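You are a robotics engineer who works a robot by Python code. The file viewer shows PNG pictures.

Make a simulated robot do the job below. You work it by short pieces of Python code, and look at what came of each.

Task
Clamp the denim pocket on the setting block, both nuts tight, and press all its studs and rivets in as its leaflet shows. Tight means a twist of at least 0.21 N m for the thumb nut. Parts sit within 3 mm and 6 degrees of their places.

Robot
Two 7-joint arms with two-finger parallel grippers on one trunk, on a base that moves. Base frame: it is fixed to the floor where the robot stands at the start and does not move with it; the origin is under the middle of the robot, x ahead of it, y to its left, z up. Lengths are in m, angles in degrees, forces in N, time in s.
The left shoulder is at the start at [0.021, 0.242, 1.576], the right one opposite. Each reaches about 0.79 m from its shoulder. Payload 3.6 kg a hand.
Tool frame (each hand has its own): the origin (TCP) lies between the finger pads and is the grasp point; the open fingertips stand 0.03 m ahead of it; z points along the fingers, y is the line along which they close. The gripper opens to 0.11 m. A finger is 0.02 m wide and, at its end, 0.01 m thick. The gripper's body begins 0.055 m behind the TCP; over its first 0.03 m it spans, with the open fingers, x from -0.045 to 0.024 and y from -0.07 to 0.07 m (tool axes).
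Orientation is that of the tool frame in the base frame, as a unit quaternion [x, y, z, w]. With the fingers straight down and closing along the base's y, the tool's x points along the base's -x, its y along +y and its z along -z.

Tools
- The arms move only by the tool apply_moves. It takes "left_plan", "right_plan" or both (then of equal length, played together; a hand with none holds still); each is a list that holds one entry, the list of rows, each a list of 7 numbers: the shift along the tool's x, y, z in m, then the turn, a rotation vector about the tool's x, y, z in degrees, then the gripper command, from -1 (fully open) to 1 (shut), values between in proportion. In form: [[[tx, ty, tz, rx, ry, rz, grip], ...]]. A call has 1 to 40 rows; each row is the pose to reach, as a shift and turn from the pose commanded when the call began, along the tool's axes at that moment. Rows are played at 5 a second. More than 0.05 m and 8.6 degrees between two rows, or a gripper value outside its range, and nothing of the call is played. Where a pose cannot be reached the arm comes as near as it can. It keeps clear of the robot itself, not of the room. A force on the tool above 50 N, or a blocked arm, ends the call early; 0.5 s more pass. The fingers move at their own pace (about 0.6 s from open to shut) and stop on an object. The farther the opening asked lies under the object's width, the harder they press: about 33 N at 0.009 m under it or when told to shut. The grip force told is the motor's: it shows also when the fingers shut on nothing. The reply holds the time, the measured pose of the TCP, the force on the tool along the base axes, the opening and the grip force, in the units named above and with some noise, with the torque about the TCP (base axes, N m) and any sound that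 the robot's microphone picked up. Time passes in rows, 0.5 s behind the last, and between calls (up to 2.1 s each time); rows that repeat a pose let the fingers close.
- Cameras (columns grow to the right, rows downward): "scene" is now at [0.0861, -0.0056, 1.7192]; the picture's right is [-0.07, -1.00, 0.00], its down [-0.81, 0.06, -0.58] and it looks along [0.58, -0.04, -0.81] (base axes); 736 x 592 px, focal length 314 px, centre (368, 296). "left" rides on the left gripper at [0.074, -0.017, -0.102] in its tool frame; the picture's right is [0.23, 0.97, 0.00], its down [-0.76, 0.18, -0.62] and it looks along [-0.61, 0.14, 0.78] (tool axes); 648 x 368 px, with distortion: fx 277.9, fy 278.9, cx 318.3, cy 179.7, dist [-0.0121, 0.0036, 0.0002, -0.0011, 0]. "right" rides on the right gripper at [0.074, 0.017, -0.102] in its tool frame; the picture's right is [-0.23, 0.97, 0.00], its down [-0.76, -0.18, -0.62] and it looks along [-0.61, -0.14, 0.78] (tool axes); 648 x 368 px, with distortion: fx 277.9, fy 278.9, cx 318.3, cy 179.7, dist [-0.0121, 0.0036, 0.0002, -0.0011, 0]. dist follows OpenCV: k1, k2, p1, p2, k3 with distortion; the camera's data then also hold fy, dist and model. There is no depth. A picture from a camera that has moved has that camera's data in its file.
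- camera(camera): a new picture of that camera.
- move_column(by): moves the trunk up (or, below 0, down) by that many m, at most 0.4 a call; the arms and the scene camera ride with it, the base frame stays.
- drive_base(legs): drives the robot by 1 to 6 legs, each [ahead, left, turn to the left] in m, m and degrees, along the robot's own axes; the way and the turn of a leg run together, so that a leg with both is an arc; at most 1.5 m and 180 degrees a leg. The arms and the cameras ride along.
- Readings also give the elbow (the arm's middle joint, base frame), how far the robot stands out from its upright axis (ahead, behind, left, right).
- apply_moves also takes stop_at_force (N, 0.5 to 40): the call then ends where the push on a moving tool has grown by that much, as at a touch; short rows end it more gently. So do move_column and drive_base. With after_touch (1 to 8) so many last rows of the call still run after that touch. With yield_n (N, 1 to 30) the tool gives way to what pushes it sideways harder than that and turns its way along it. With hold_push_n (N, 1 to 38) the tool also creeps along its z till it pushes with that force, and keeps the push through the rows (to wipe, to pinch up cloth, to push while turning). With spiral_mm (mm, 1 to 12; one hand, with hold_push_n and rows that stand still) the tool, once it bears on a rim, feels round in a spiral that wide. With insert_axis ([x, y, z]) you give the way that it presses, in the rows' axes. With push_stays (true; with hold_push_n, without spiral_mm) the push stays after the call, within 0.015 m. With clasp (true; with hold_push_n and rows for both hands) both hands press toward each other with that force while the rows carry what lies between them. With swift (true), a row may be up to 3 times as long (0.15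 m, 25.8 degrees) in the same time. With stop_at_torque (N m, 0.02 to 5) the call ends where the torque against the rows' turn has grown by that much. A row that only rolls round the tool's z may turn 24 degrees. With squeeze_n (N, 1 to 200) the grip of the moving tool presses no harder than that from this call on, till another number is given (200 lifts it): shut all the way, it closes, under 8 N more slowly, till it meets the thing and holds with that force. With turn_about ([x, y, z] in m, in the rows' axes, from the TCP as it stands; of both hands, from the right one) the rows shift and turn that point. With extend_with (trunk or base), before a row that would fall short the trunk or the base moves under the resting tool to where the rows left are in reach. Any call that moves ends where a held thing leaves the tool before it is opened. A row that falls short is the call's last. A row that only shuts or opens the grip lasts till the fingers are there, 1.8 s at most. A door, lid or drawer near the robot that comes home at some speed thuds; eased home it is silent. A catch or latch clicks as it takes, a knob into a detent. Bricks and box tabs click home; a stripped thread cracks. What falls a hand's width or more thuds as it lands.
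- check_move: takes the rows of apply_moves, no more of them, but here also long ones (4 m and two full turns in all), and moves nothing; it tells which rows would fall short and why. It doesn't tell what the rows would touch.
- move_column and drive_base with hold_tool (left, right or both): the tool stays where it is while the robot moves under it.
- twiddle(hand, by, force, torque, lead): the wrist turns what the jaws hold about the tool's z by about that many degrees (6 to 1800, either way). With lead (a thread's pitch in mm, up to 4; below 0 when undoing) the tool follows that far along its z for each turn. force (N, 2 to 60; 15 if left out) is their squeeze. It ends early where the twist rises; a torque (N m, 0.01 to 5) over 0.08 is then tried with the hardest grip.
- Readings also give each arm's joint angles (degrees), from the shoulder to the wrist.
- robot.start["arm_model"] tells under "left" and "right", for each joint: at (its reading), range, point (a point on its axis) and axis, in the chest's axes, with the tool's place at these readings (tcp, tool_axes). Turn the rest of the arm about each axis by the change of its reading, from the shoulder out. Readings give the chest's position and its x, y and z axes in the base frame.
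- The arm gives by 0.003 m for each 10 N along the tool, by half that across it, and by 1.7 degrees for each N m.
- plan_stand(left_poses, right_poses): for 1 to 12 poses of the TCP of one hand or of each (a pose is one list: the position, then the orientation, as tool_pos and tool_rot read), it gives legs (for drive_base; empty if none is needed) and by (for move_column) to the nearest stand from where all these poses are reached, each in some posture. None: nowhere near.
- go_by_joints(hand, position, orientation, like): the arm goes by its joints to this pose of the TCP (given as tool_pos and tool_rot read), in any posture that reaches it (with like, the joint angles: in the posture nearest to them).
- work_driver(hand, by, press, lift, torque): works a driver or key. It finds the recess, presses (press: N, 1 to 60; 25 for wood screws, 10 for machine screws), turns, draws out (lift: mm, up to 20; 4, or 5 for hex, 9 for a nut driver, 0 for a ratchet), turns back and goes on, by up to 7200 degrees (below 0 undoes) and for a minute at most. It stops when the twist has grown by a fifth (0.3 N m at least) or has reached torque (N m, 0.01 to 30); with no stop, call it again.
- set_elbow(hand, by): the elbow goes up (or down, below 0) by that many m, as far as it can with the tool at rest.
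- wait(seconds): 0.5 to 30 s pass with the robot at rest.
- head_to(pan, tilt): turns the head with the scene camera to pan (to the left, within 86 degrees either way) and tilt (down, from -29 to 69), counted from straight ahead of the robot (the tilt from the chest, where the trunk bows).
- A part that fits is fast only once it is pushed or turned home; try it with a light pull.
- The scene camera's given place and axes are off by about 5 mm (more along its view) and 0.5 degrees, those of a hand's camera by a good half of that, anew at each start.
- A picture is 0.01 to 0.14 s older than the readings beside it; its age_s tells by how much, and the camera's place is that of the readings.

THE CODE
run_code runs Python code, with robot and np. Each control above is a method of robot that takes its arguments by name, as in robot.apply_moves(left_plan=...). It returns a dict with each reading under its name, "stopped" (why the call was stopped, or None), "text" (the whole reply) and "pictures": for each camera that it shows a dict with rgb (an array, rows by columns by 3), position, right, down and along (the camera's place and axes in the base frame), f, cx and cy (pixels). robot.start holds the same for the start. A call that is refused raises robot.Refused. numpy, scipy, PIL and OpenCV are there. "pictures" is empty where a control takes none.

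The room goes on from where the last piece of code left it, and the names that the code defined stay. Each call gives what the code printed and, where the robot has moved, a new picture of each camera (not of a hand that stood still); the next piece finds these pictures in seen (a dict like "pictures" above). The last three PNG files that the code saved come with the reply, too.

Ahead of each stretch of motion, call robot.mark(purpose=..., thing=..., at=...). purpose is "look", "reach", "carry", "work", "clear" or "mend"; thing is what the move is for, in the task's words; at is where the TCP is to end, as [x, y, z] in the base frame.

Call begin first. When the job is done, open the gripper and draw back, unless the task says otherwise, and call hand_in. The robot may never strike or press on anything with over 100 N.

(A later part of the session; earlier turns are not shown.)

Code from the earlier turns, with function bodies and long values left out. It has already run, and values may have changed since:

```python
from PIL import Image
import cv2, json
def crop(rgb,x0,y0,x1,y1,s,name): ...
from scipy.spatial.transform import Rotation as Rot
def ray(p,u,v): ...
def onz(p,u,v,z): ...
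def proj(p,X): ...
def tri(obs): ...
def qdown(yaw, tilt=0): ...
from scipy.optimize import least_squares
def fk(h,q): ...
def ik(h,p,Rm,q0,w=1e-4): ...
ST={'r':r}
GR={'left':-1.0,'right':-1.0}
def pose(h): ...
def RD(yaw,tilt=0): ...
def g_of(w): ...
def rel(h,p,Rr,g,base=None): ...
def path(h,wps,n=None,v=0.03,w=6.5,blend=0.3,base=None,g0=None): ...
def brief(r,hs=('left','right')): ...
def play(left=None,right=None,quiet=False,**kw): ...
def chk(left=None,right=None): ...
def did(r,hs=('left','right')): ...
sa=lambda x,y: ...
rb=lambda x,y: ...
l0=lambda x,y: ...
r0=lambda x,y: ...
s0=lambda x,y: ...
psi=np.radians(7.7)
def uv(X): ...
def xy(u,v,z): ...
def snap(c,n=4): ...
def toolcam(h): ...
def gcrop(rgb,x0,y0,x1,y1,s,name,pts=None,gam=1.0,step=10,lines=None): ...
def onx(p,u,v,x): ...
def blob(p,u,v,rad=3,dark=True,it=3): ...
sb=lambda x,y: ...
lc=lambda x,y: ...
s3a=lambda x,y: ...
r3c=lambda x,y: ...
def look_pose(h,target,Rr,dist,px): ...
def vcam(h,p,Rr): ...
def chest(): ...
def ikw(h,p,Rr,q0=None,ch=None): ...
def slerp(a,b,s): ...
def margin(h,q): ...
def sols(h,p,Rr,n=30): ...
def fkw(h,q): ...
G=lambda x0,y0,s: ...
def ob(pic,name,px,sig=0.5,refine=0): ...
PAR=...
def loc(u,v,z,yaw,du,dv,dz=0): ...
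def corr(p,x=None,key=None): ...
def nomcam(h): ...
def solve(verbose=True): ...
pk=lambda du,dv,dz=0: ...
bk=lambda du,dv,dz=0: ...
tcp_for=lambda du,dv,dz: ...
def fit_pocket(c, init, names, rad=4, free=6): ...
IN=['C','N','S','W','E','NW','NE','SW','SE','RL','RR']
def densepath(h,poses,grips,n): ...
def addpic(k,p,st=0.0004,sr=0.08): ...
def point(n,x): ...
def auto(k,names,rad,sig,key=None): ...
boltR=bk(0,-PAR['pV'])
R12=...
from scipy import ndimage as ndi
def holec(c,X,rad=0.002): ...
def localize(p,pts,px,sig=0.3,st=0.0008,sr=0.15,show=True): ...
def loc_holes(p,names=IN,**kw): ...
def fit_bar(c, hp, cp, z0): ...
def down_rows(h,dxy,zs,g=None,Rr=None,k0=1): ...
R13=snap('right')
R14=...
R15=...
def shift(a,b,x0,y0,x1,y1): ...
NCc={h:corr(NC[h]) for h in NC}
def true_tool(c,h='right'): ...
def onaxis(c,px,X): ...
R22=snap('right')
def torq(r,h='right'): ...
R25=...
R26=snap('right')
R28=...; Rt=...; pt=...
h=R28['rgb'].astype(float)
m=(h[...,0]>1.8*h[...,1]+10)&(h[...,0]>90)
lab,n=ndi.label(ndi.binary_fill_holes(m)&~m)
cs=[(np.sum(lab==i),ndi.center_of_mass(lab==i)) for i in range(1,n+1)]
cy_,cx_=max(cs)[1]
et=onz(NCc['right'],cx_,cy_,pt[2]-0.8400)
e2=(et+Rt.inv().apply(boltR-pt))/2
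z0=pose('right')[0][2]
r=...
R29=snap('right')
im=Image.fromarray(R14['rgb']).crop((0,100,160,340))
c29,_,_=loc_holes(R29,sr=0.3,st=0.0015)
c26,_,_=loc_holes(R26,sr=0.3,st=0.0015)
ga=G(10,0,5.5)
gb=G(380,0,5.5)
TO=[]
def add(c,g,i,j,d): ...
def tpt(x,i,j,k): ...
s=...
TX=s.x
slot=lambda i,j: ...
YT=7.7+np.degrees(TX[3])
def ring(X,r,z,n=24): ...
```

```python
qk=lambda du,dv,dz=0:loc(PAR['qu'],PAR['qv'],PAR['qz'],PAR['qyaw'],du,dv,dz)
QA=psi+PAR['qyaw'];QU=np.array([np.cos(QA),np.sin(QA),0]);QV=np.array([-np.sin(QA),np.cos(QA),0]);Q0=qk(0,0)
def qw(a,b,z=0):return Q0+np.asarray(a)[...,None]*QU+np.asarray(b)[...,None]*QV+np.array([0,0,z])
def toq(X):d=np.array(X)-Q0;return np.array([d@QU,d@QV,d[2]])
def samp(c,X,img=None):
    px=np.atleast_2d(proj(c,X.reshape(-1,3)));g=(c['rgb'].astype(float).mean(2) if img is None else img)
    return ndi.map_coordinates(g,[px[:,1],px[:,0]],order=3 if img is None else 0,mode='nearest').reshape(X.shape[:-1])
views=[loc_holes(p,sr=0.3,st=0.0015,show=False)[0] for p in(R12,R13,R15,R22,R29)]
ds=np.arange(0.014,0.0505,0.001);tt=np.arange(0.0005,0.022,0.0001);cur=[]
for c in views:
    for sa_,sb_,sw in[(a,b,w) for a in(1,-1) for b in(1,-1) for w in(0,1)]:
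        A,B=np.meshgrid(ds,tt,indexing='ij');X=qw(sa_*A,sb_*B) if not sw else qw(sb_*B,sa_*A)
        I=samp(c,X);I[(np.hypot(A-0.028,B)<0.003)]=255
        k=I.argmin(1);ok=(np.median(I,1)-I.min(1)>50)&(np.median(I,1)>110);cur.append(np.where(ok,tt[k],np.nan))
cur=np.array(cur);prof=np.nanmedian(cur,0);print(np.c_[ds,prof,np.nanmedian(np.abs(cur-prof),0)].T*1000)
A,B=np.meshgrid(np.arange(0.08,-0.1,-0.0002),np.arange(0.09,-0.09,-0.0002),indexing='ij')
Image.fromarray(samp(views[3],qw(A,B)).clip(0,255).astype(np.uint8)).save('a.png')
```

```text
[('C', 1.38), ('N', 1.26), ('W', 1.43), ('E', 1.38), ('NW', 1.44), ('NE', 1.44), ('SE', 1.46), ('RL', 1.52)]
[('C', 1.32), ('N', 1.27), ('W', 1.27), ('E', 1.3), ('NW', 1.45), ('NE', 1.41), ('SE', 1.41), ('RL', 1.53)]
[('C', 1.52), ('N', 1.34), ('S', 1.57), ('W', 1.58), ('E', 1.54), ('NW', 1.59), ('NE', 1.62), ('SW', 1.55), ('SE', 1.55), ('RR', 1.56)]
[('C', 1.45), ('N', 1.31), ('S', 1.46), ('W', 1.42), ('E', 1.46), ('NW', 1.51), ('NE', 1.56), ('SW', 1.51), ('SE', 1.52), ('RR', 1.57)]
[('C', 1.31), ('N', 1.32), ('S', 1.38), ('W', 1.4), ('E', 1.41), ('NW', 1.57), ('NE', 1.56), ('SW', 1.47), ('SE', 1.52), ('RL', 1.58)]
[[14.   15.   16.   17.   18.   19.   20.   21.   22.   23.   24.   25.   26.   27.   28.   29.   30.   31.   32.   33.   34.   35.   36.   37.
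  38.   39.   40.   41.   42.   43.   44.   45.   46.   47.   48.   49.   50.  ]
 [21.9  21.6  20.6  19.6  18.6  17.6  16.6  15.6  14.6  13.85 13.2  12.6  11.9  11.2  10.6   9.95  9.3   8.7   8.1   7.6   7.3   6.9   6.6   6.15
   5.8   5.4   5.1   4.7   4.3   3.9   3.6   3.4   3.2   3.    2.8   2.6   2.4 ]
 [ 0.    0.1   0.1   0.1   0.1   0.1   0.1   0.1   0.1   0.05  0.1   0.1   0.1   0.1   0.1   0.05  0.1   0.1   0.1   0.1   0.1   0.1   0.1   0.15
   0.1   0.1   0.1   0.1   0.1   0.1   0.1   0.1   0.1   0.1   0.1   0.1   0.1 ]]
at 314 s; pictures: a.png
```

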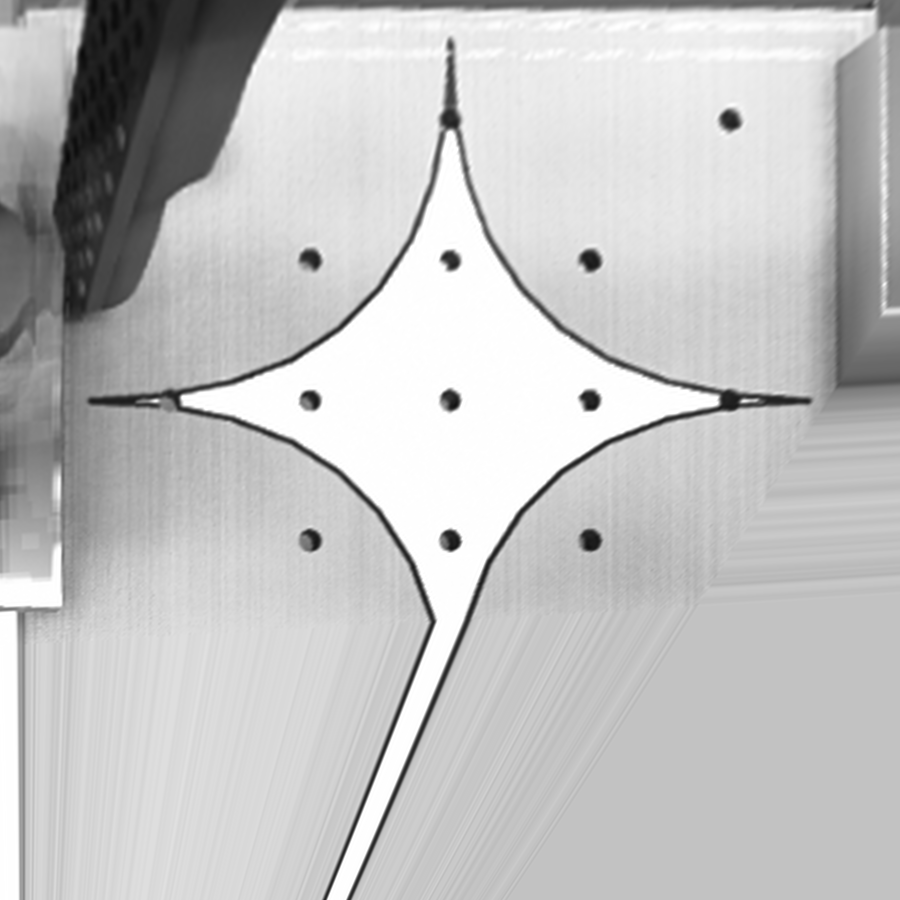

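```python
from scipy.spatial import ConvexHull
sel=ds>=0.0185
octp=np.c_[ds,prof][sel];octn=np.c_[-np.gradient(prof,ds),np.ones(len(ds))][sel];octn/=np.linalg.norm(octn,axis=1)[:,None]
EP=[];EN=[]
for a in(1,-1):
    for b in(1,-1):
        for w in(0,1):
            p_=octp[:-3]*[a,b];n_=octn[:-3]*[a,b]
            EP.append(p_[:,::-1] if w else p_);EN.append(n_[:,::-1] if w else n_)
    for w in(0,1):
        p_=np.c_[a*np.arange(0.064,0.0705,0.001),np.zeros(7)];n_=np.tile([0,1.],(7,1))
        EP.append(p_[:,::-1] if w else p_);EN.append(n_[:,::-1] if w else n_)
EP=np.concatenate(EP);EN=np.concatenate(EN)
SH=dict(red=dict(r=.0075,hb=.007,ht=.012,rt=.004),black=dict(r=.0065,hb=.007,ht=.0115),brass=dict(r=.0065,hb=.007,ht=.017,rt=.0015),silver=dict(r=.0065,hb=.007,ht=.0127),copper=dict(r=.006,hb=.007,ht=.010,rt=.002))
KIND={(0,0):'brass',(0,1):'copper',(0,2):'brass',(1,0):'silver',(1,1):'silver',(1,2):'silver',(2,0):'black',(2,1):'brass',(2,2):'black',(3,0):'black',(3,1):'brass',(3,2):'silver',(4,0):'copper',(4,1):'black',(4,2):'red'}
PLACED={};TAKEN=set()
def shape(kind,s=None):
    s=s or SH[kind];r=s['r']
    if kind=='silver':return np.array([[a*r,b*r,z] for a in(1,-1) for b in(1,-1) for z in(0,s['hb'])]+[[0,0,s['ht']]])
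    pr_=[(r,0),(r,s['hb'])]
    if kind=='black':pr_+=[(r*np.cos(t),s['hb']+(s['ht']-s['hb'])*np.sin(t)) for t in(.3,.6,.9,1.2,1.55)]
    else:pr_+=[(s['rt'],s['ht'])]
    th=np.linspace(0,2*np.pi,32,endpoint=False)
    return np.concatenate([np.c_[a*np.cos(th),a*np.sin(th),z+0*th] for a,z in pr_])
def hullpx(c,X):
    px=proj(c,X);return px[ConvexHull(px).vertices]
def fingermask(gap,grow=2):
    m=np.zeros((368,648),np.uint8);n=NCc['right']
    for s in(1,-1):
        for (z0,z1,t) in((0.0305,-0.06,0.0098),(0.004,-0.06,0.016)):
            X=[[x,s*(gap/2+y),z] for x in(.0102,-.0102) for y in(0.0005,t) for z in(z0,z1)]
            cv2.fillConvexPoly(m,(hullpx(n,X)*16).astype(np.int32),1,shift=4)
    cv2.fillConvexPoly(m,np.array([[0,262],[648,160],[648,368],[0,368]],np.int32),1)
    return ndi.binary_dilation(m,iterations=grow) if grow else m>0
def occl(c,gap,held=None):
    m=np.zeros((368,648),np.uint8)
    for k,kind in PLACED.items():
        X=Rot.from_euler('z',QA).apply(shape(kind))+point('q.'+k,PAR)
        if ((X-c['position'])@c['along']).min()>0.03:
            h=hullpx(c,X)
            if np.abs(h).max()<1500:cv2.fillConvexPoly(m,(h*16).astype(np.int32),1,shift=4)
    if held is not None:
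        kind,t=held;cv2.fillConvexPoly(m,(hullpx(NCc['right'],shape(kind)*[1,1,-1]+t)*16).astype(np.int32),1,shift=4)
    return ndi.binary_dilation(m,iterations=3)|fingermask(gap,3)
def inmask(m,px):
    px=np.atleast_2d(px);i=np.round(px).astype(int);ok=(i[:,0]>=4)&(i[:,0]<644)&(i[:,1]>=4)&(i[:,1]<364)
    o=np.ones(len(px),bool);o[ok]=m[i[ok,1],i[ok,0]];return o
def locq(p,gap=None,held=None,st=0.0012,sr=0.3,show=True):
    gap=ST['r']['right_finger_gap'] if gap is None else gap
    c0=corr(p);A=np.array([c0['right'],c0['down'],c0['along']]).T
    def mk(x):
        q=dict(c0);q['position']=c0['position']+x[:3];B=Rot.from_rotvec(x[3:]).as_matrix()@A
        q['right'],q['down'],q['along']=B.T;return q
    gimg=ndi.spline_filter(p['rgb'].astype(float).mean(2),3);x=np.zeros(6)
    for it,rg in enumerate((0.003,0.002,0.0012)):
        c=mk(x);m=occl(c,gap,held);hp=[];hx=[]
        for k in IN:
            X=point('q.'+k,PAR)
            if k in PLACED or inmask(m,proj(c,ring(X,0.003,0,8))).any():continue
            h=holec(c,X)
            if h is not None:hp.append(X);hx.append(h[0])
        t=np.arange(-rg-0.001,rg+0.00101,0.0001);Pq=EP[:,None,:]+t[None,:,None]*EN[:,None,:];X=qw(Pq[...,0],Pq[...,1])
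        px=proj(c,X.reshape(-1,3));I=ndi.map_coordinates(gimg,[px[:,1],px[:,0]],order=3,prefilter=False,mode='nearest').reshape(X.shape[:2])
        bad=inmask(m,px).reshape(X.shape[:2]).any(1)
        k=I[:,10:-10].argmin(1)+10;ii=np.arange(len(k));dep=np.minimum(I[ii,k-10],I[ii,k+10])-I[ii,k]
        ok=~bad&(dep>22)&(k>10)&(k<len(t)-11)
        opx=px.reshape(len(k),-1,2)[ii,k][ok];E0=qw(EP[ok,0],EP[ok,1]);tg_=qw(EP[ok,0]+0.0005*EN[ok,1],EP[ok,1]-0.0005*EN[ok,0])
        if ok.sum()>1:
            d=proj(c,tg_)-proj(c,E0);nn=np.c_[-d[:,1],d[:,0]];nn/=np.linalg.norm(nn,axis=1)[:,None]
        def f(y):
            q=mk(y);o=[y[:3]/st,y[3:]/np.radians(sr)]
            if hp:o.append(((np.atleast_2d(proj(q,hp))-hx)/0.2).ravel())
            if ok.sum()>1:o.append(((proj(q,E0)-opx)*nn).sum(1)/0.45)
            return np.concatenate(o)
        s=least_squares(f,x,x_scale=1e-3,loss='soft_l1',f_scale=1.5);x=s.x
    c=mk(x);cov=np.linalg.inv(s.jac.T@s.jac)
    tip=lambda y:(lambda a:a[0]+a[1].apply([0,0,0.04]))(true_tool(mk(y)))
    J=np.array([(tip(x+1e-5*np.eye(6)[i])-tip(x))/1e-5 for i in range(6)]).T;sd=np.sqrt(np.diag(J@cov@J.T))
    c['sd']=sd;c['opx']=opx
    if show:print(f'locq holes {len(hp)} edge {ok.sum()} shift',(x[:3]*1000).round(1),np.degrees(x[3:]).round(2),'res',np.sqrt((s.fun[6:]**2).mean()).round(2),'sd mm',(sd*1000).round(2))
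    return c
for p,gap,v in((R13,.039,views[1]),(R22,.0414,views[3]),(R29,.0412,views[4])):
    c=locq(p,gap);print((true_tool(c)[0]-true_tool(v)[0])*1000)
def sil(c,X,rg=2.5,mask=None,n=48):
    h=hullpx(c,X);hh=np.r_[h,h[:1]];L_=np.r_[0,np.cumsum(np.linalg.norm(np.diff(hh,axis=0),axis=1))]
    s=np.linspace(0,L_[-1],n,endpoint=False);f=lambda s:np.c_[np.interp(s%L_[-1],L_,hh[:,0]),np.interp(s%L_[-1],L_,hh[:,1])]
    p=f(s);d=f(s+0.7)-f(s-0.7);nn=np.c_[d[:,1],-d[:,0]];nn/=np.linalg.norm(nn,axis=1)[:,None]
    if ((p-p.mean(0))*nn).sum()<0:nn=-nn
    t=np.arange(-rg-1,rg+1.01,0.1);Q=p[:,None]+t[None,:,None]*nn[:,None]
    I=np.stack([ndi.map_coordinates(c['rgb'][...,k].astype(float),[Q[...,1],Q[...,0]],order=3,mode='nearest') for k in range(3)],-1)
    gr=np.linalg.norm(I[:,20:]-I[:,:-20],axis=2);k=gr.argmax(1);ii=np.arange(n)
    ok=(gr[ii,k]>25)&(k>0)&(k<gr.shape[1]-1);e=Q[ii,k+10]
    if mask is not None:ok&=~inmask(mask,e)&~inmask(mask,p)
    return e[ok],nn[ok]
def silres(c,X,e,nn):
    px=proj(c,X);return (px@nn.T).max(0)-(e*nn).sum(1)
RT=Rot.from_euler('z',YT,degrees=True)
tv=[(locq(p,g_,show=False),g_) for p,g_ in((R12,.039),(R13,.039),(R25,.026),(R26,.026),(R29,.0412))]
for kind in SH:
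    ks=list(SH[kind]);x0=np.array([SH[kind][k] for k in ks]);x=x0.copy()
    for it in range(3):
        D_=[]
        for c,g_ in tv:
            m=fingermask(g_)
            for ij,kk in KIND.items():
                if kk!=kind:continue
                X=RT.apply(shape(kind,dict(zip(ks,x))))+slot(*ij)
                if inmask(m,hullpx(c,X)).any():continue
                D_.append((c,ij,*sil(c,X,2.0)))
        s=least_squares(lambda y:np.r_[np.concatenate([silres(c,RT.apply(shape(kind,dict(zip(ks,y))))+slot(*ij),e,nn) for c,ij,e,nn in D_]),(y-x0)/0.0007],x,x_scale=1e-3,loss='soft_l1',f_scale=0.5);x=s.x
    SH[kind]=dict(zip(ks,map(float,x)));print(kind,len(D_),dict(zip(ks,(x*1000).round(2))),np.sqrt((s.fun**2).mean()).round(2))
```

```text
locq holes 8 edge 203 shift [0.5 0.2 0.9] [-0.13 -0.1  -0.04] res 0.4 sd mm [0.09 0.08 0.26]
[-0.0966 -0.0054  0.6775]
locq holes 10 edge 242 shift [ 0.8  0.1 -0. ] [-0.01  0.21  0.06] res 0.34 sd mm [0.11 0.07 0.26]
[0.0023 0.0192 0.3256]
locq holes 9 edge 241 shift [ 1.3  0.7 -0.5] [-0.19  0.1  -0.17] res 0.37 sd mm [0.11 0.09 0.29]
[-0.0522 -0.0114  0.382 ]
red 2 {'r': np.float64(7.83), 'hb': np.float64(7.27), 'ht': np.float64(12.42), 'rt': np.float64(4.41)} 0.35
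black 10 {'r': np.float64(6.65), 'hb': np.float64(7.63), 'ht': np.float64(12.54)} 0.42
brass 13 {'r': np.float64(6.8), 'hb': np.float64(7.39), 'ht': np.float64(16.73), 'rt': np.float64(2.1)} 0.49
silver 18 {'r': np.float64(6.43), 'hb': np.float64(6.84), 'ht': np.float64(13.73)} 0.68
copper 2 {'r': np.float64(5.95), 'hb': np.float64(8.01), 'ht': np.float64(10.0), 'rt': np.float64(2.0)} 0.49
at 314 s; pictures: none, as the robot has not moved
```

```python
SH['silver'].update(ht=.0127,hb=.007);SH['copper'].update(hb=.0075)
YQ=7.7+np.degrees(PAR['qyaw']);ZT=TX[2];ZQ=PAR['qz'];GZ=0.0318
BEL={'p':true_tool(locq(R29,.0412,show=False))[0],'R':pose('right')[1]}
bel=lambda:(BEL['p'].copy(),BEL['R'])
def go(rows,**kw):
    p0,R0=bel();r=play(right=rows,quiet=True,**kw);pm,Rm=pose('right')
    free=r['stopped'] is None and 'hold_push_n' not in kw
    BEL['p']=p0+R0.apply(rows[-1][:3]) if free else pm
    BEL['R']=slerp(R0*Rot.from_rotvec(np.radians(rows[-1][3:6])),Rm,0.35) if free else slerp(R0,Rm,0.35)
    ex=[l for l in r['text'].split('\n') if not l.startswith(('clock','left_','right_','trunk travel','robot x','stands out','chest','head pan','at ','right joints allow','left joints allow'))]
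    print(f"t {r['clock']} read",uv(pm),'bel',uv(BEL['p']),'F',r['right_contact_force'],'gap',r['right_finger_gap'],'el',r['right_elbow'][2],ex)
    return r
def fit_stud(c,kind,X0,Rs,mask,sign=1,free=(0,1),rg=(3.5,2,1.5)):
    X=np.array(X0,float);M=Rs.apply(shape(kind)*[1,1,sign]);fr=list(free)
    for a in rg:
        e,nn=sil(c,M+X,a,mask,64)
        def f(y):
            Y=X.copy();Y[fr]=y;return np.r_[silres(c,M+Y,e,nn),(y-np.array(X0)[fr])/0.01]
        s=least_squares(f,X[fr],x_scale=1e-3,loss='cauchy',f_scale=0.5);X[fr]=s.x
    return X,len(e),float(np.sqrt((s.fun**2).mean())),hullpx(c,M+X),e
def loct(p,gap,show=True):
    """camera located from the studs still in the tray (position only), from the believed pose"""
    n=NCc['right'];c=dict(p);pb,Rb_=bel();c['position']=pb+Rb_.apply(n['position'])
    for k in('right','down','along'):c[k]=Rb_.apply(n[k])
    m=fingermask(gap);x=np.zeros(4);A=np.array([c['right'],c['down'],c['along']]).T
    def mk(x):
        q=dict(c);Z=Rot.from_euler('z',x[3]);q['position']=pb+x[:3]+Z.apply(c['position']-pb);q['right'],q['down'],q['along']=(Z.as_matrix()@A).T;return q
    for rg in(4,2.5,1.5):
        q=mk(x);D_=[]
        for ij,kind in KIND.items():
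            if ij in TAKEN:continue
            X=RT.apply(shape(kind))+slot(*ij)
            if ((X-q['position'])@q['along']).min()<0.05 or inmask(m,hullpx(q,X)).mean()>0.3:continue
            D_.append((X,*sil(q,X,rg,m,32)))
        s=least_squares(lambda y:np.r_[np.concatenate([silres(mk(y),X,e,nn) for X,e,nn in D_])/1.0,y[:2]/0.002,y[2]/0.0006,y[3]/0.005],x,x_scale=1e-3,loss='cauchy',f_scale=1.0);x=s.x
    if show:print('loct studs',len(D_),'shift',(x[:3]*1000).round(2),np.degrees(x[3]).round(2),'res',np.sqrt((s.fun**2).mean()).round(2))
    return mk(x)
OPEN=0.025
ij=(4,2);tg=slot(*ij)+[0,0,GZ];p0,_=bel()
robot.mark(purpose="reach",thing="red stud",at=tg.tolist())
rows=path('right',[(np.r_[p0[:2],0.888],None,None),(np.r_[tg[:2],0.875],RD(YT),g_of(OPEN)),(tg+[0,0,0.016],None,None)],base=bel(),v=0.025,blend=0.4)
t=chk(right=rows);print(t)
if 'every row' in t:
    r=go(rows)
    R30=snap('right',3);c=loct(R30,r['right_finger_gap']);print(uv(true_tool(c)[0]),uv(tg))
    gcrop(R30['rgb'],260,0,500,180,5.5,'a.png',gam=0.9,lines=[np.r_[h,h[:1]] for h in[hullpx(c,RT.apply(shape(KIND[k]))+slot(*k)) for k in KIND if k[0]>=3]])
```

```text
every row is in reach
t 316.6 read [ 0.2327 -0.2441  0.8465] bel [ 0.2347 -0.2441  0.8456] F [0.1, 0.6, -0.4] gap 0.0254 el 1.0984 []
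loct studs 6 shift [-0.23  0.09  1.01] 0.01 res 0.39
[ 0.2345 -0.244   0.8466] [ 0.2347 -0.2441  0.8296]
at 317 s; pictures: scene, right, a.png
```

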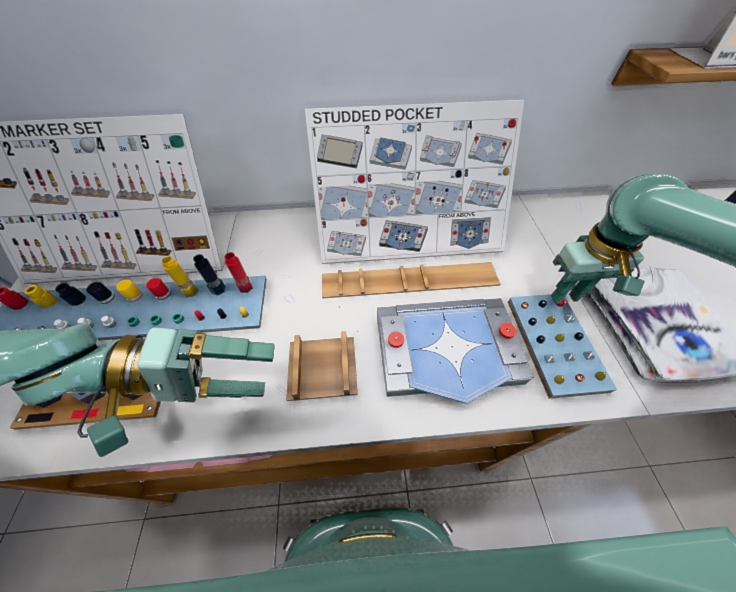

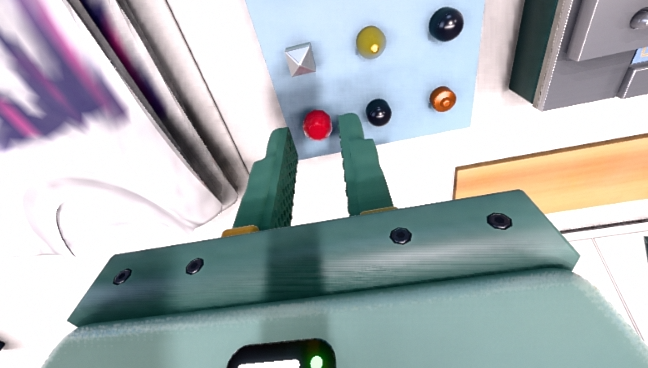

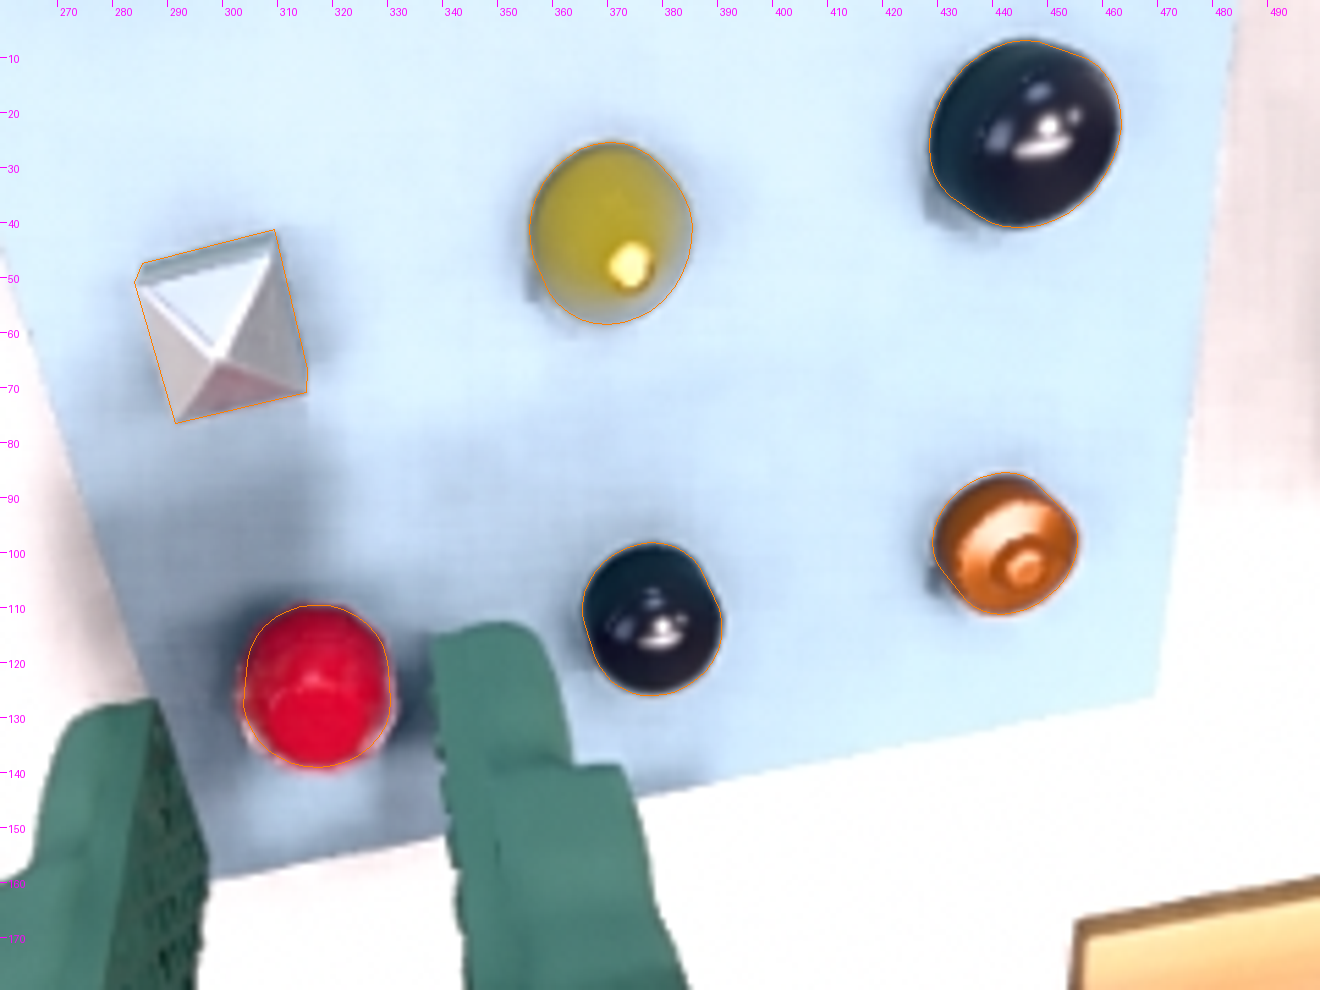

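```python
BEL['p']=true_tool(c)[0]
def close_rows(last,w):return [last[:6]+[g_of(w+0.003)],last[:6]+[1],last[:6]+[1]]
rows=path('right',[(tg,RD(YT),None)],base=bel(),n=4)
r=go(rows+close_rows(rows[-1],0.016))
H={}
def held_fit(p,kind,t0,gap,free=(0,1)):
    n=dict(NCc['right']);n['rgb']=p['rgb']
    return fit_stud(n,kind,t0,Rot.identity(),fingermask(gap,1),-1,free)
def after_grip(ij,save=True):
    kind=KIND[ij];gap=ST['r']['right_finger_gap'];TAKEN.add(ij)
    p=snap('right',3);c=loct(p,gap);pt,Rt=true_tool(c);BEL['p']=pt
    t0=Rt.inv().apply(slot(*ij)-pt)
    t,n,res,h,e=held_fit(p,kind,t0*[1,0,1],gap)
    print('stud base in tool: by grid',(t0*1000).round(2),'by outline',(t*1000).round(2),n,round(res,2))
    H.update(kind=kind,t=t,ij=ij)
    if save:gcrop(p['rgb'],280,100,360,170,8,'a.png',gam=0.8,lines=[np.r_[h,h[:1]]])
after_grip(ij)
```

```text
t 318.6 read [ 0.2331 -0.2433  0.8285] bel [ 0.2347 -0.2441  0.8296] F [0.2, -0.6, 0.1] gap 0.0156 el 1.095 []
loct studs 5 shift [ 0.48 -0.94 -0.76] 0.06 res 0.37
stud base in tool: by grid [ 0.39  1.   31.04] by outline [-0.24 -0.42 31.04] 35 0.35
at 319 s; pictures: scene, right, a.png
```

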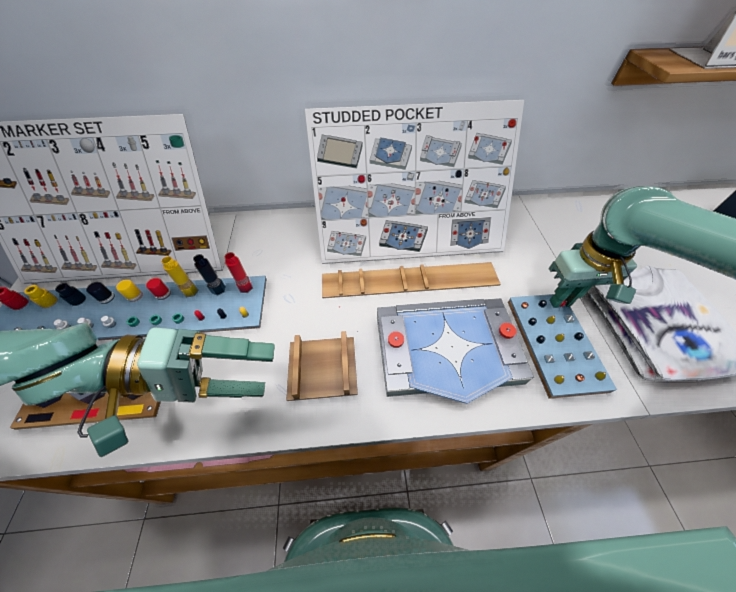

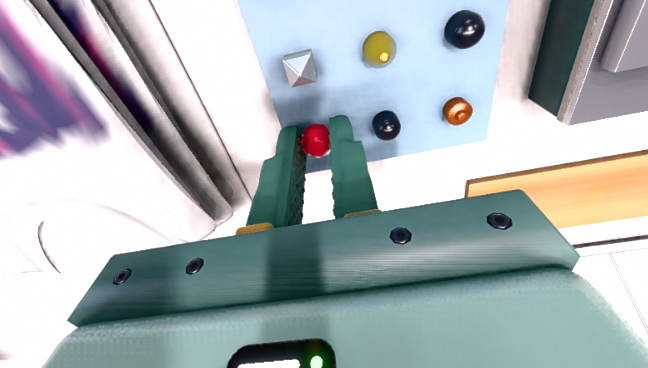

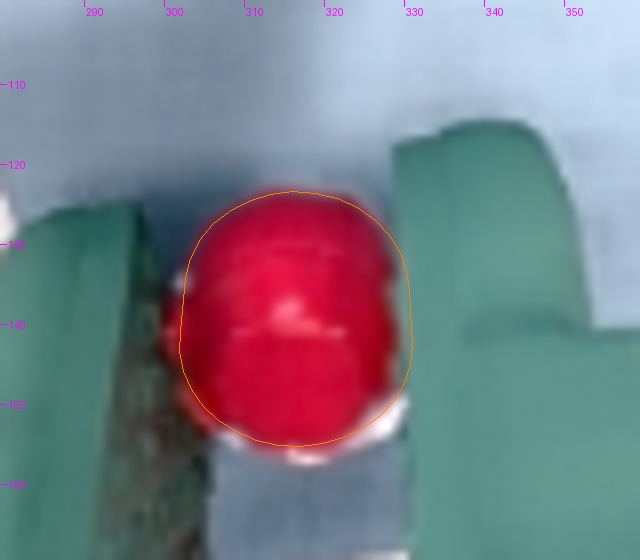

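```python
def carry(k,yaw=None,hgt=0.010):
    yaw=YQ if yaw is None else yaw;Rn=RD(yaw);p0,_=bel()
    X=point('q.'+k,PAR);hov=X+[0,0,hgt]-Rn.apply(H['t']);H['k']=k;H['R']=Rn
    robot.mark(purpose="carry",thing=H['kind']+(" rivet" if H['kind']=='copper' else " stud"),at=(hov-[0,0,hgt]).tolist())
    rows=path('right',[(np.r_[p0[:2],0.889],None,None),(np.r_[hov[:2],0.887],Rn,None),(hov,None,None)],base=bel(),v=0.03,blend=0.42)
    t=chk(right=rows)
    assert 'every row' in t,t
    r=go(rows)
    assert r['right_finger_gap']>0.009
def aim(save=True):
    gap=ST['r']['right_finger_gap'];p=snap('right',4)
    t,n,res,h,e=held_fit(p,H['kind'],H['t'],gap)
    c=locq(p,gap,(H['kind'],t));pt,Rt=true_tool(c)
    print('held',(t*1000).round(2),n,round(res,2),'| true-bel',((pt-BEL['p'])*1000).round(1))
    t=t.copy();t[1]*=0.5
    BEL['p']=pt;H['t2']=t;H['Rt']=Rt;H['c']=c
    X=point('q.'+H['k'],PAR);base=pt+Rt.apply(t);d=X-base
    print('to hole (u,v,z) mm',(np.array([d@QU,d@QV,d[2]])*1000).round(2),'yaw',(Rt*RD(YQ).inv()).as_euler('ZYX',degrees=True).round(2))
    if save:gcrop(p['rgb'],220,50,420,190,6,'a.png',gam=0.8,lines=[np.r_[h,h[:1]]],pts=c['opx'][::3])
    return d
carry('C');d=aim()
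Lx=snap('left',4);gcrop(Lx['rgb'],280,45,340,105,12,'b.png',gam=0.8)
```

```text
t 322.0 read [ 0.1482 -0.0033  0.8539] bel [ 0.1509 -0.0036  0.8551] F [-0.4, -0.8, 0.0] gap 0.0156 el 1.0731 []
locq holes 5 edge 175 shift [ 0.1  0.4 -0.1] [-0.06  0.02  0.04] res 0.44 sd mm [0.07 0.03 0.16]
held [-0.38 -0.43 31.04] 36 0.41 | true-bel [-0.7  0.6 -1.1]
to hole (u,v,z) mm [ 0.5  -0.85 -8.93] yaw [ 0.16 -0.02 -0.07]
at 322 s; pictures: scene, right, a.png, b.png
```

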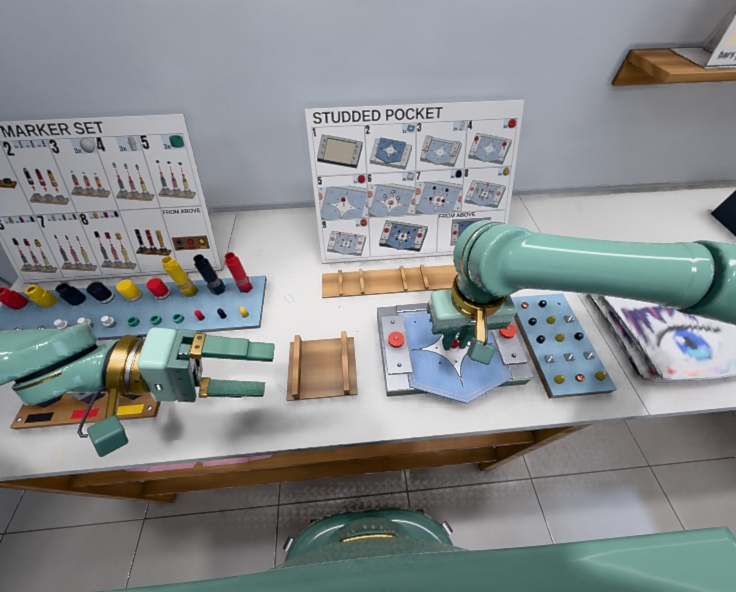

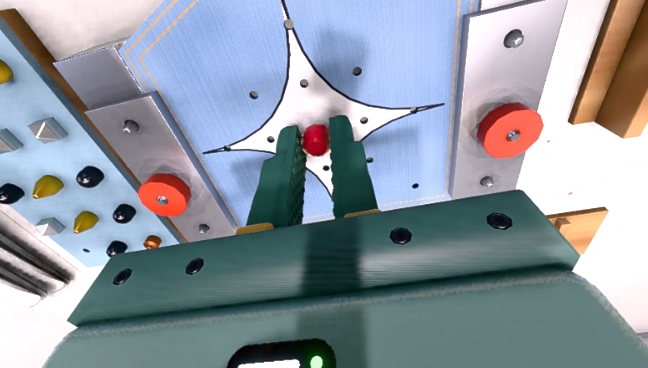

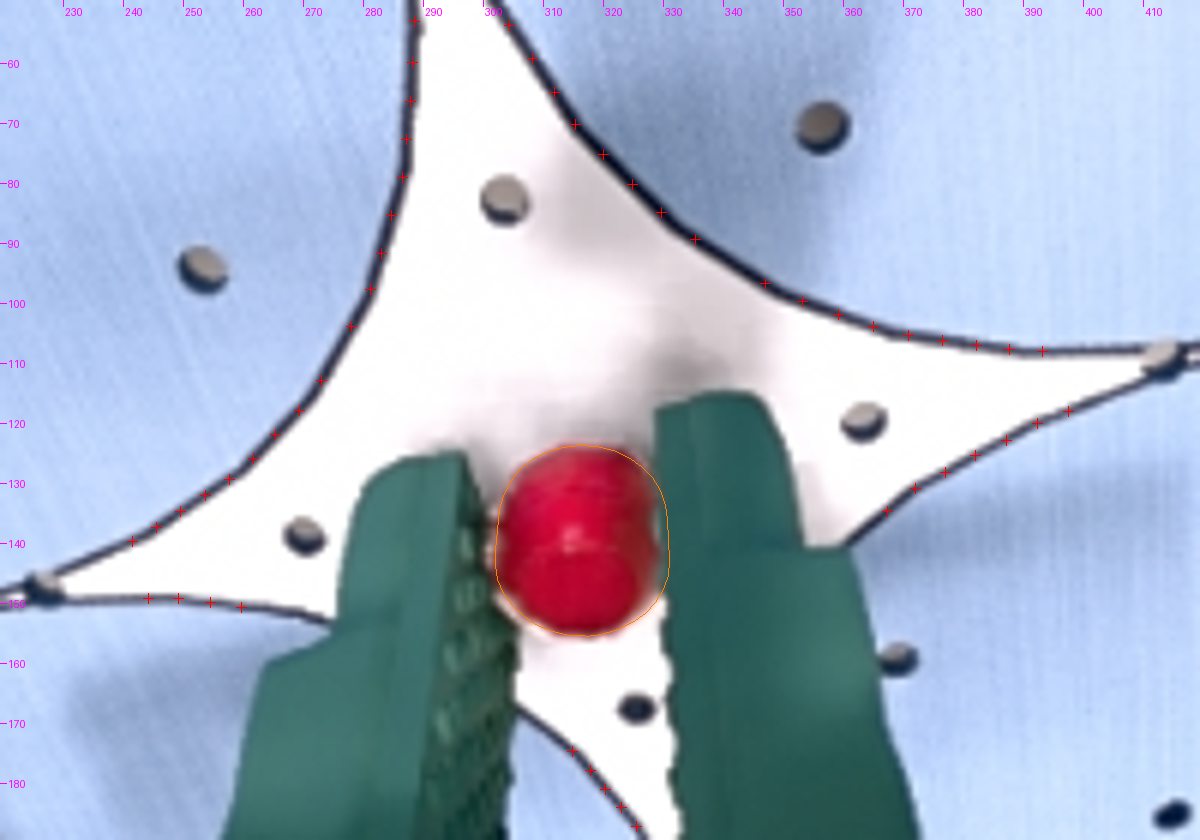

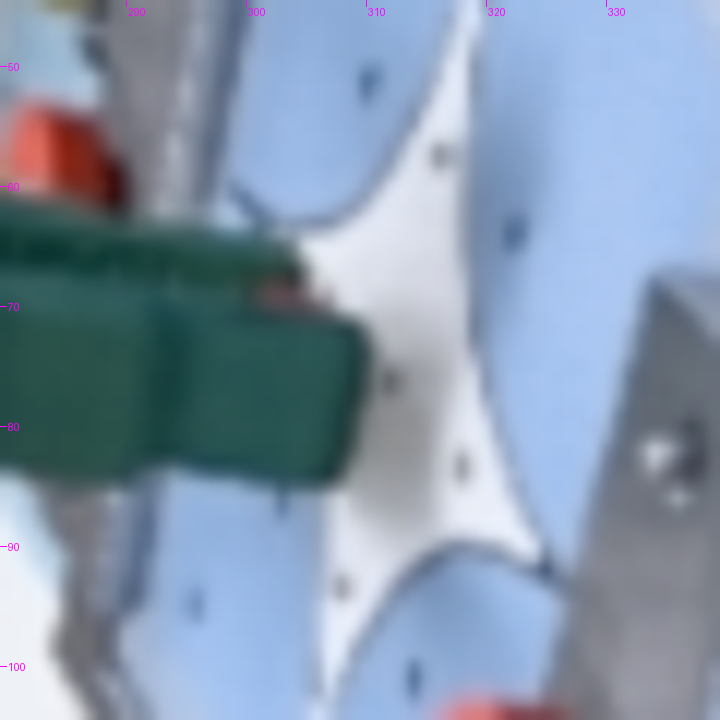

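```python
def drows(d,zs,g=1):
    p0,R0=bel();return [rel('right',p0+np.r_[d[:2],-z],R0,g,base=(p0,R0)) for z in zs]
r=go(drows(d,[0.001,0.0025,0.004,0.005,0.006,0.007,0.008,0.009,0.010,0.011]),stop_at_force=3)
d=aim()
```

```text
t 324.8 read [ 0.1494 -0.0035  0.8438] bel [ 0.1494 -0.0035  0.8438] F [-1.7, -0.1, -1.4] gap 0.0155 el 1.0661 ['heard: snap', "stopped in row 10 (right hand): the force on the tool changed by as much as was asked; the commanded pose now lies on the row's line, as far along as the tool got"]
locq holes 3 edge 173 shift [ 0.7  0.7 -0.4] [-0.07 -0.06 -0.09] res 0.44 sd mm [0.1  0.05 0.15]
held [-0.17 -0.4  31.04] 35 0.31 | true-bel [ 2.  -0.   0.3]
to hole (u,v,z) mm [-0.37  0.1   1.08] yaw [ 0.14 -0.08 -0.06]
at 325 s; pictures: scene, right, a.png
```

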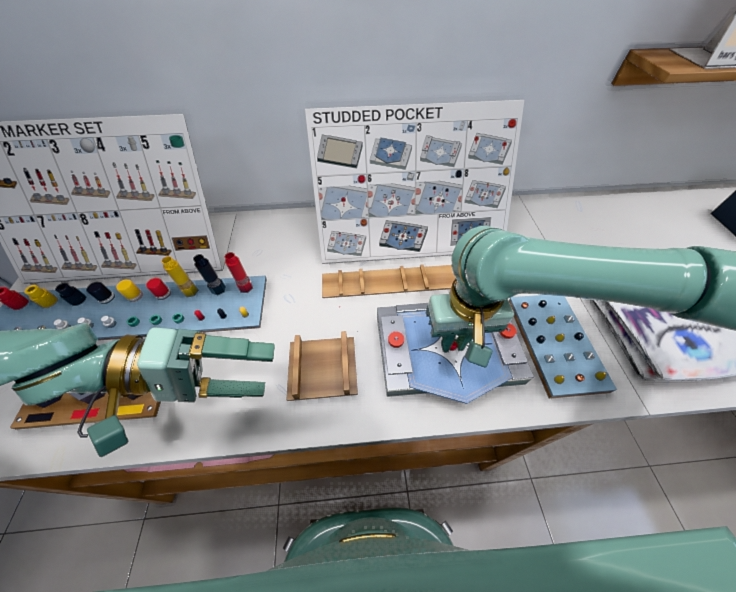

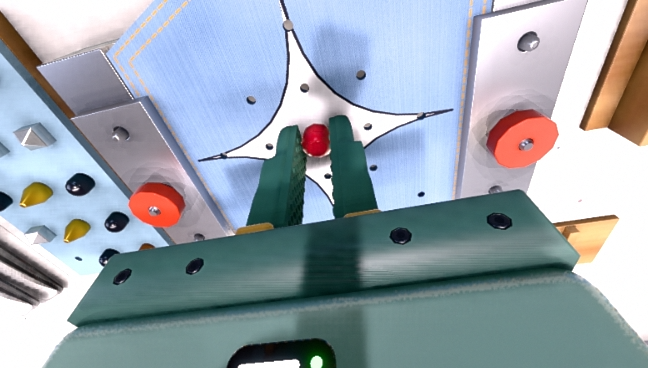

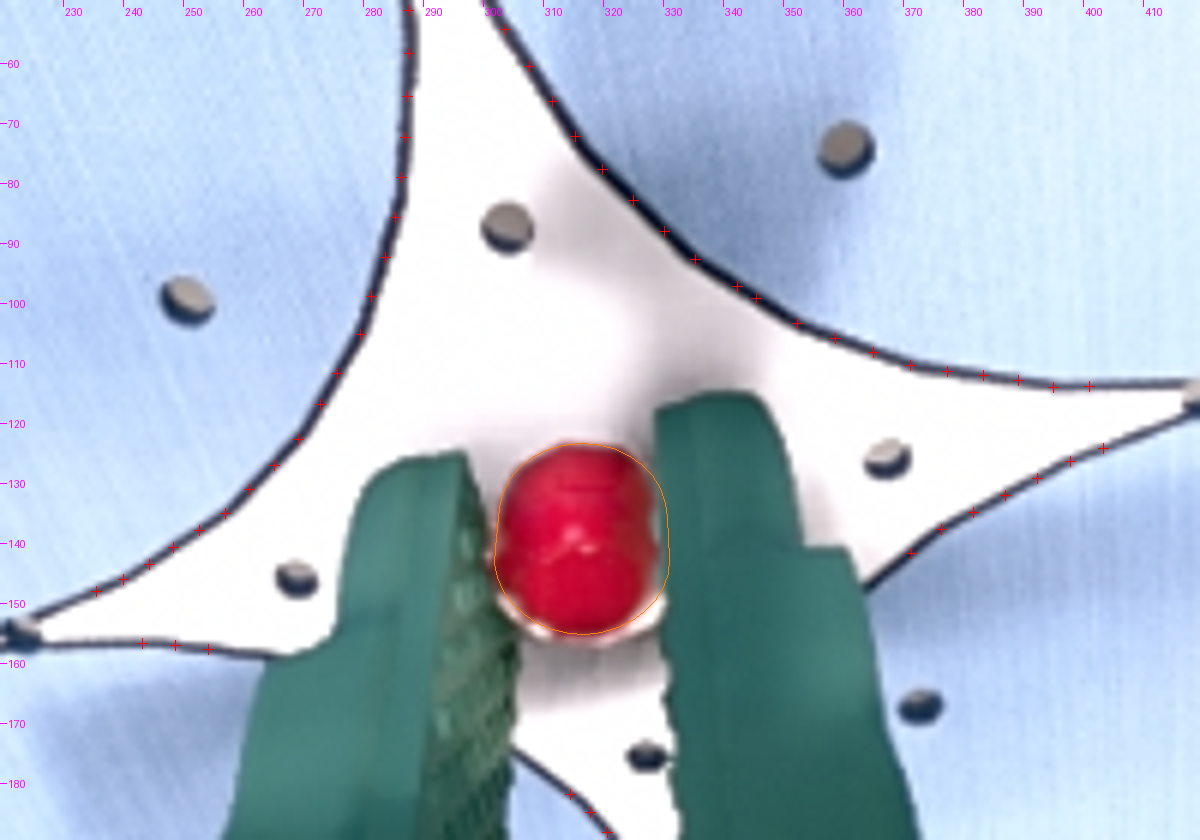

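```python
robot.mark(purpose="work",thing="red stud",at=bel()[0].tolist())
r=go(drows(np.zeros(3),[-0.0004,-0.0008,-0.0012,-0.0012,-0.0012]))
print(r['text'].split('\n')[9:14])
d=aim()
```

```text
t 325.8 read [ 0.1494 -0.0035  0.8438] bel [ 0.1513 -0.0038  0.8453] F [-1.7, 0.9, -3.7] gap 0.0155 el 1.0661 []
['left_elbow: [0.4662, 0.4684, 1.1877]', 'right_tool_pos: [0.7265, -0.1835, 0.8438]', 'right_tool_rot: [-0.07, 0.998, 0.0, 0.001]', 'right_contact_force: [-1.7, 0.9, -3.7]', 'right_mean force: [-1.86, 0.58, -4.19]']
locq holes 3 edge 173 shift [ 0.6  0.7 -0.4] [-0.07 -0.06 -0.09] res 0.43 sd mm [0.1  0.05 0.15]
held [-0.16 -0.4  31.04] 35 0.29 | true-bel [ 0.  -0.  -1.2]
to hole (u,v,z) mm [-0.34  0.1   1.03] yaw [ 0.13 -0.05 -0.04]
at 326 s; pictures: scene, a.png
```

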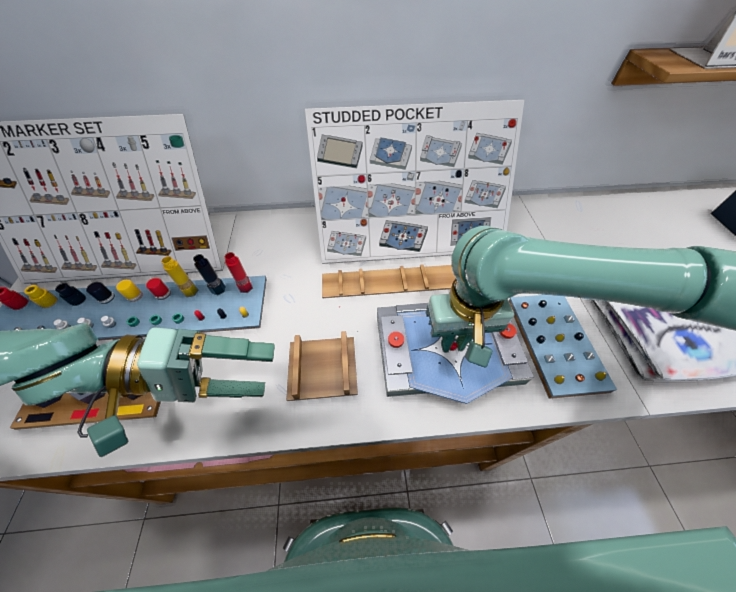

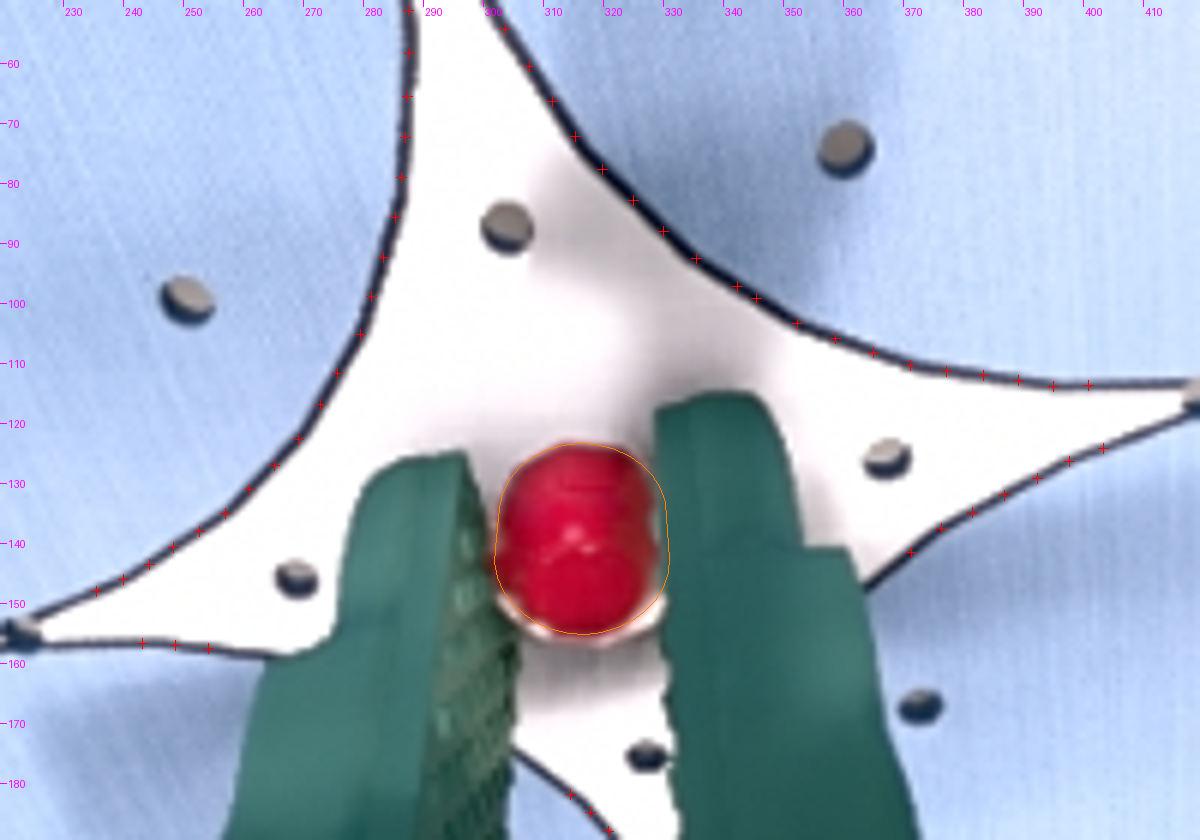

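```python
PLACED['C']='red';BEL['p']=BEL['p']+[0.0003,0,0.0012]
GZ=0.0326
WID=dict(red=.016,silver=.013,black=.013,brass=.013,copper=.012)
def fetch(ij,first_open=0.0055):
    kind=KIND[ij];tg=slot(*ij)+[0,0,GZ];p0,_=bel();g1=g_of(ST['r']['right_finger_gap']+first_open)
    robot.mark(purpose="reach",thing=kind+(" rivet" if kind=='copper' else " stud"),at=tg.tolist())
    rows=[[0,0,0,0,0,0,g1]]+path('right',[(np.r_[p0[:2],0.888],None,None),(np.r_[tg[:2],0.882],RD(YT),g_of(OPEN)),(tg,None,None)],base=bel(),v=0.03,blend=0.4,g0=g1)
    rows+=close_rows(rows[-1],WID[kind])
    t=chk(right=rows);assert 'every row' in t,t
    r=go(rows);assert r['stopped'] is None
    assert abs(r['right_finger_gap']-WID[kind])<0.0025,'grip width'
    after_grip(ij)
fetch((3,2))
import shutil;shutil.copy('a.png','c.png')
carry('N');d=aim()
```

```text
t 331.6 read [ 0.1943 -0.2448  0.829 ] bel [ 0.1967 -0.2443  0.8304] F [0.9, -0.7, 0.1] gap 0.0122 el 1.1057 []
loct studs 7 shift [-0.36  0.39 -0.65] 0.23 res 0.37
stud base in tool: by grid [-0.35 -0.42 31.95] by outline [-0.78  0.07 31.95] 18 0.28
t 335.1 read [ 0.1775 -0.0048  0.8583] bel [ 0.1784 -0.0039  0.856 ] F [0.5, 0.7, 0.1] gap 0.0122 el 1.0724 []
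locq holes 8 edge 162 shift [ 2.7  0.4 -0.2] [-0.03  0.16 -0.05] res 0.31 sd mm [0.03 0.03 0.1 ]
held [-0.82  0.02 31.95] 20 0.26 | true-bel [ 1.3 -0.4  1.2]
to hole (u,v,z) mm [ -1.23   0.52 -11.17] yaw [0.19 0.03 0.11]
at 335 s; pictures: scene, right, c.png, a.png
```

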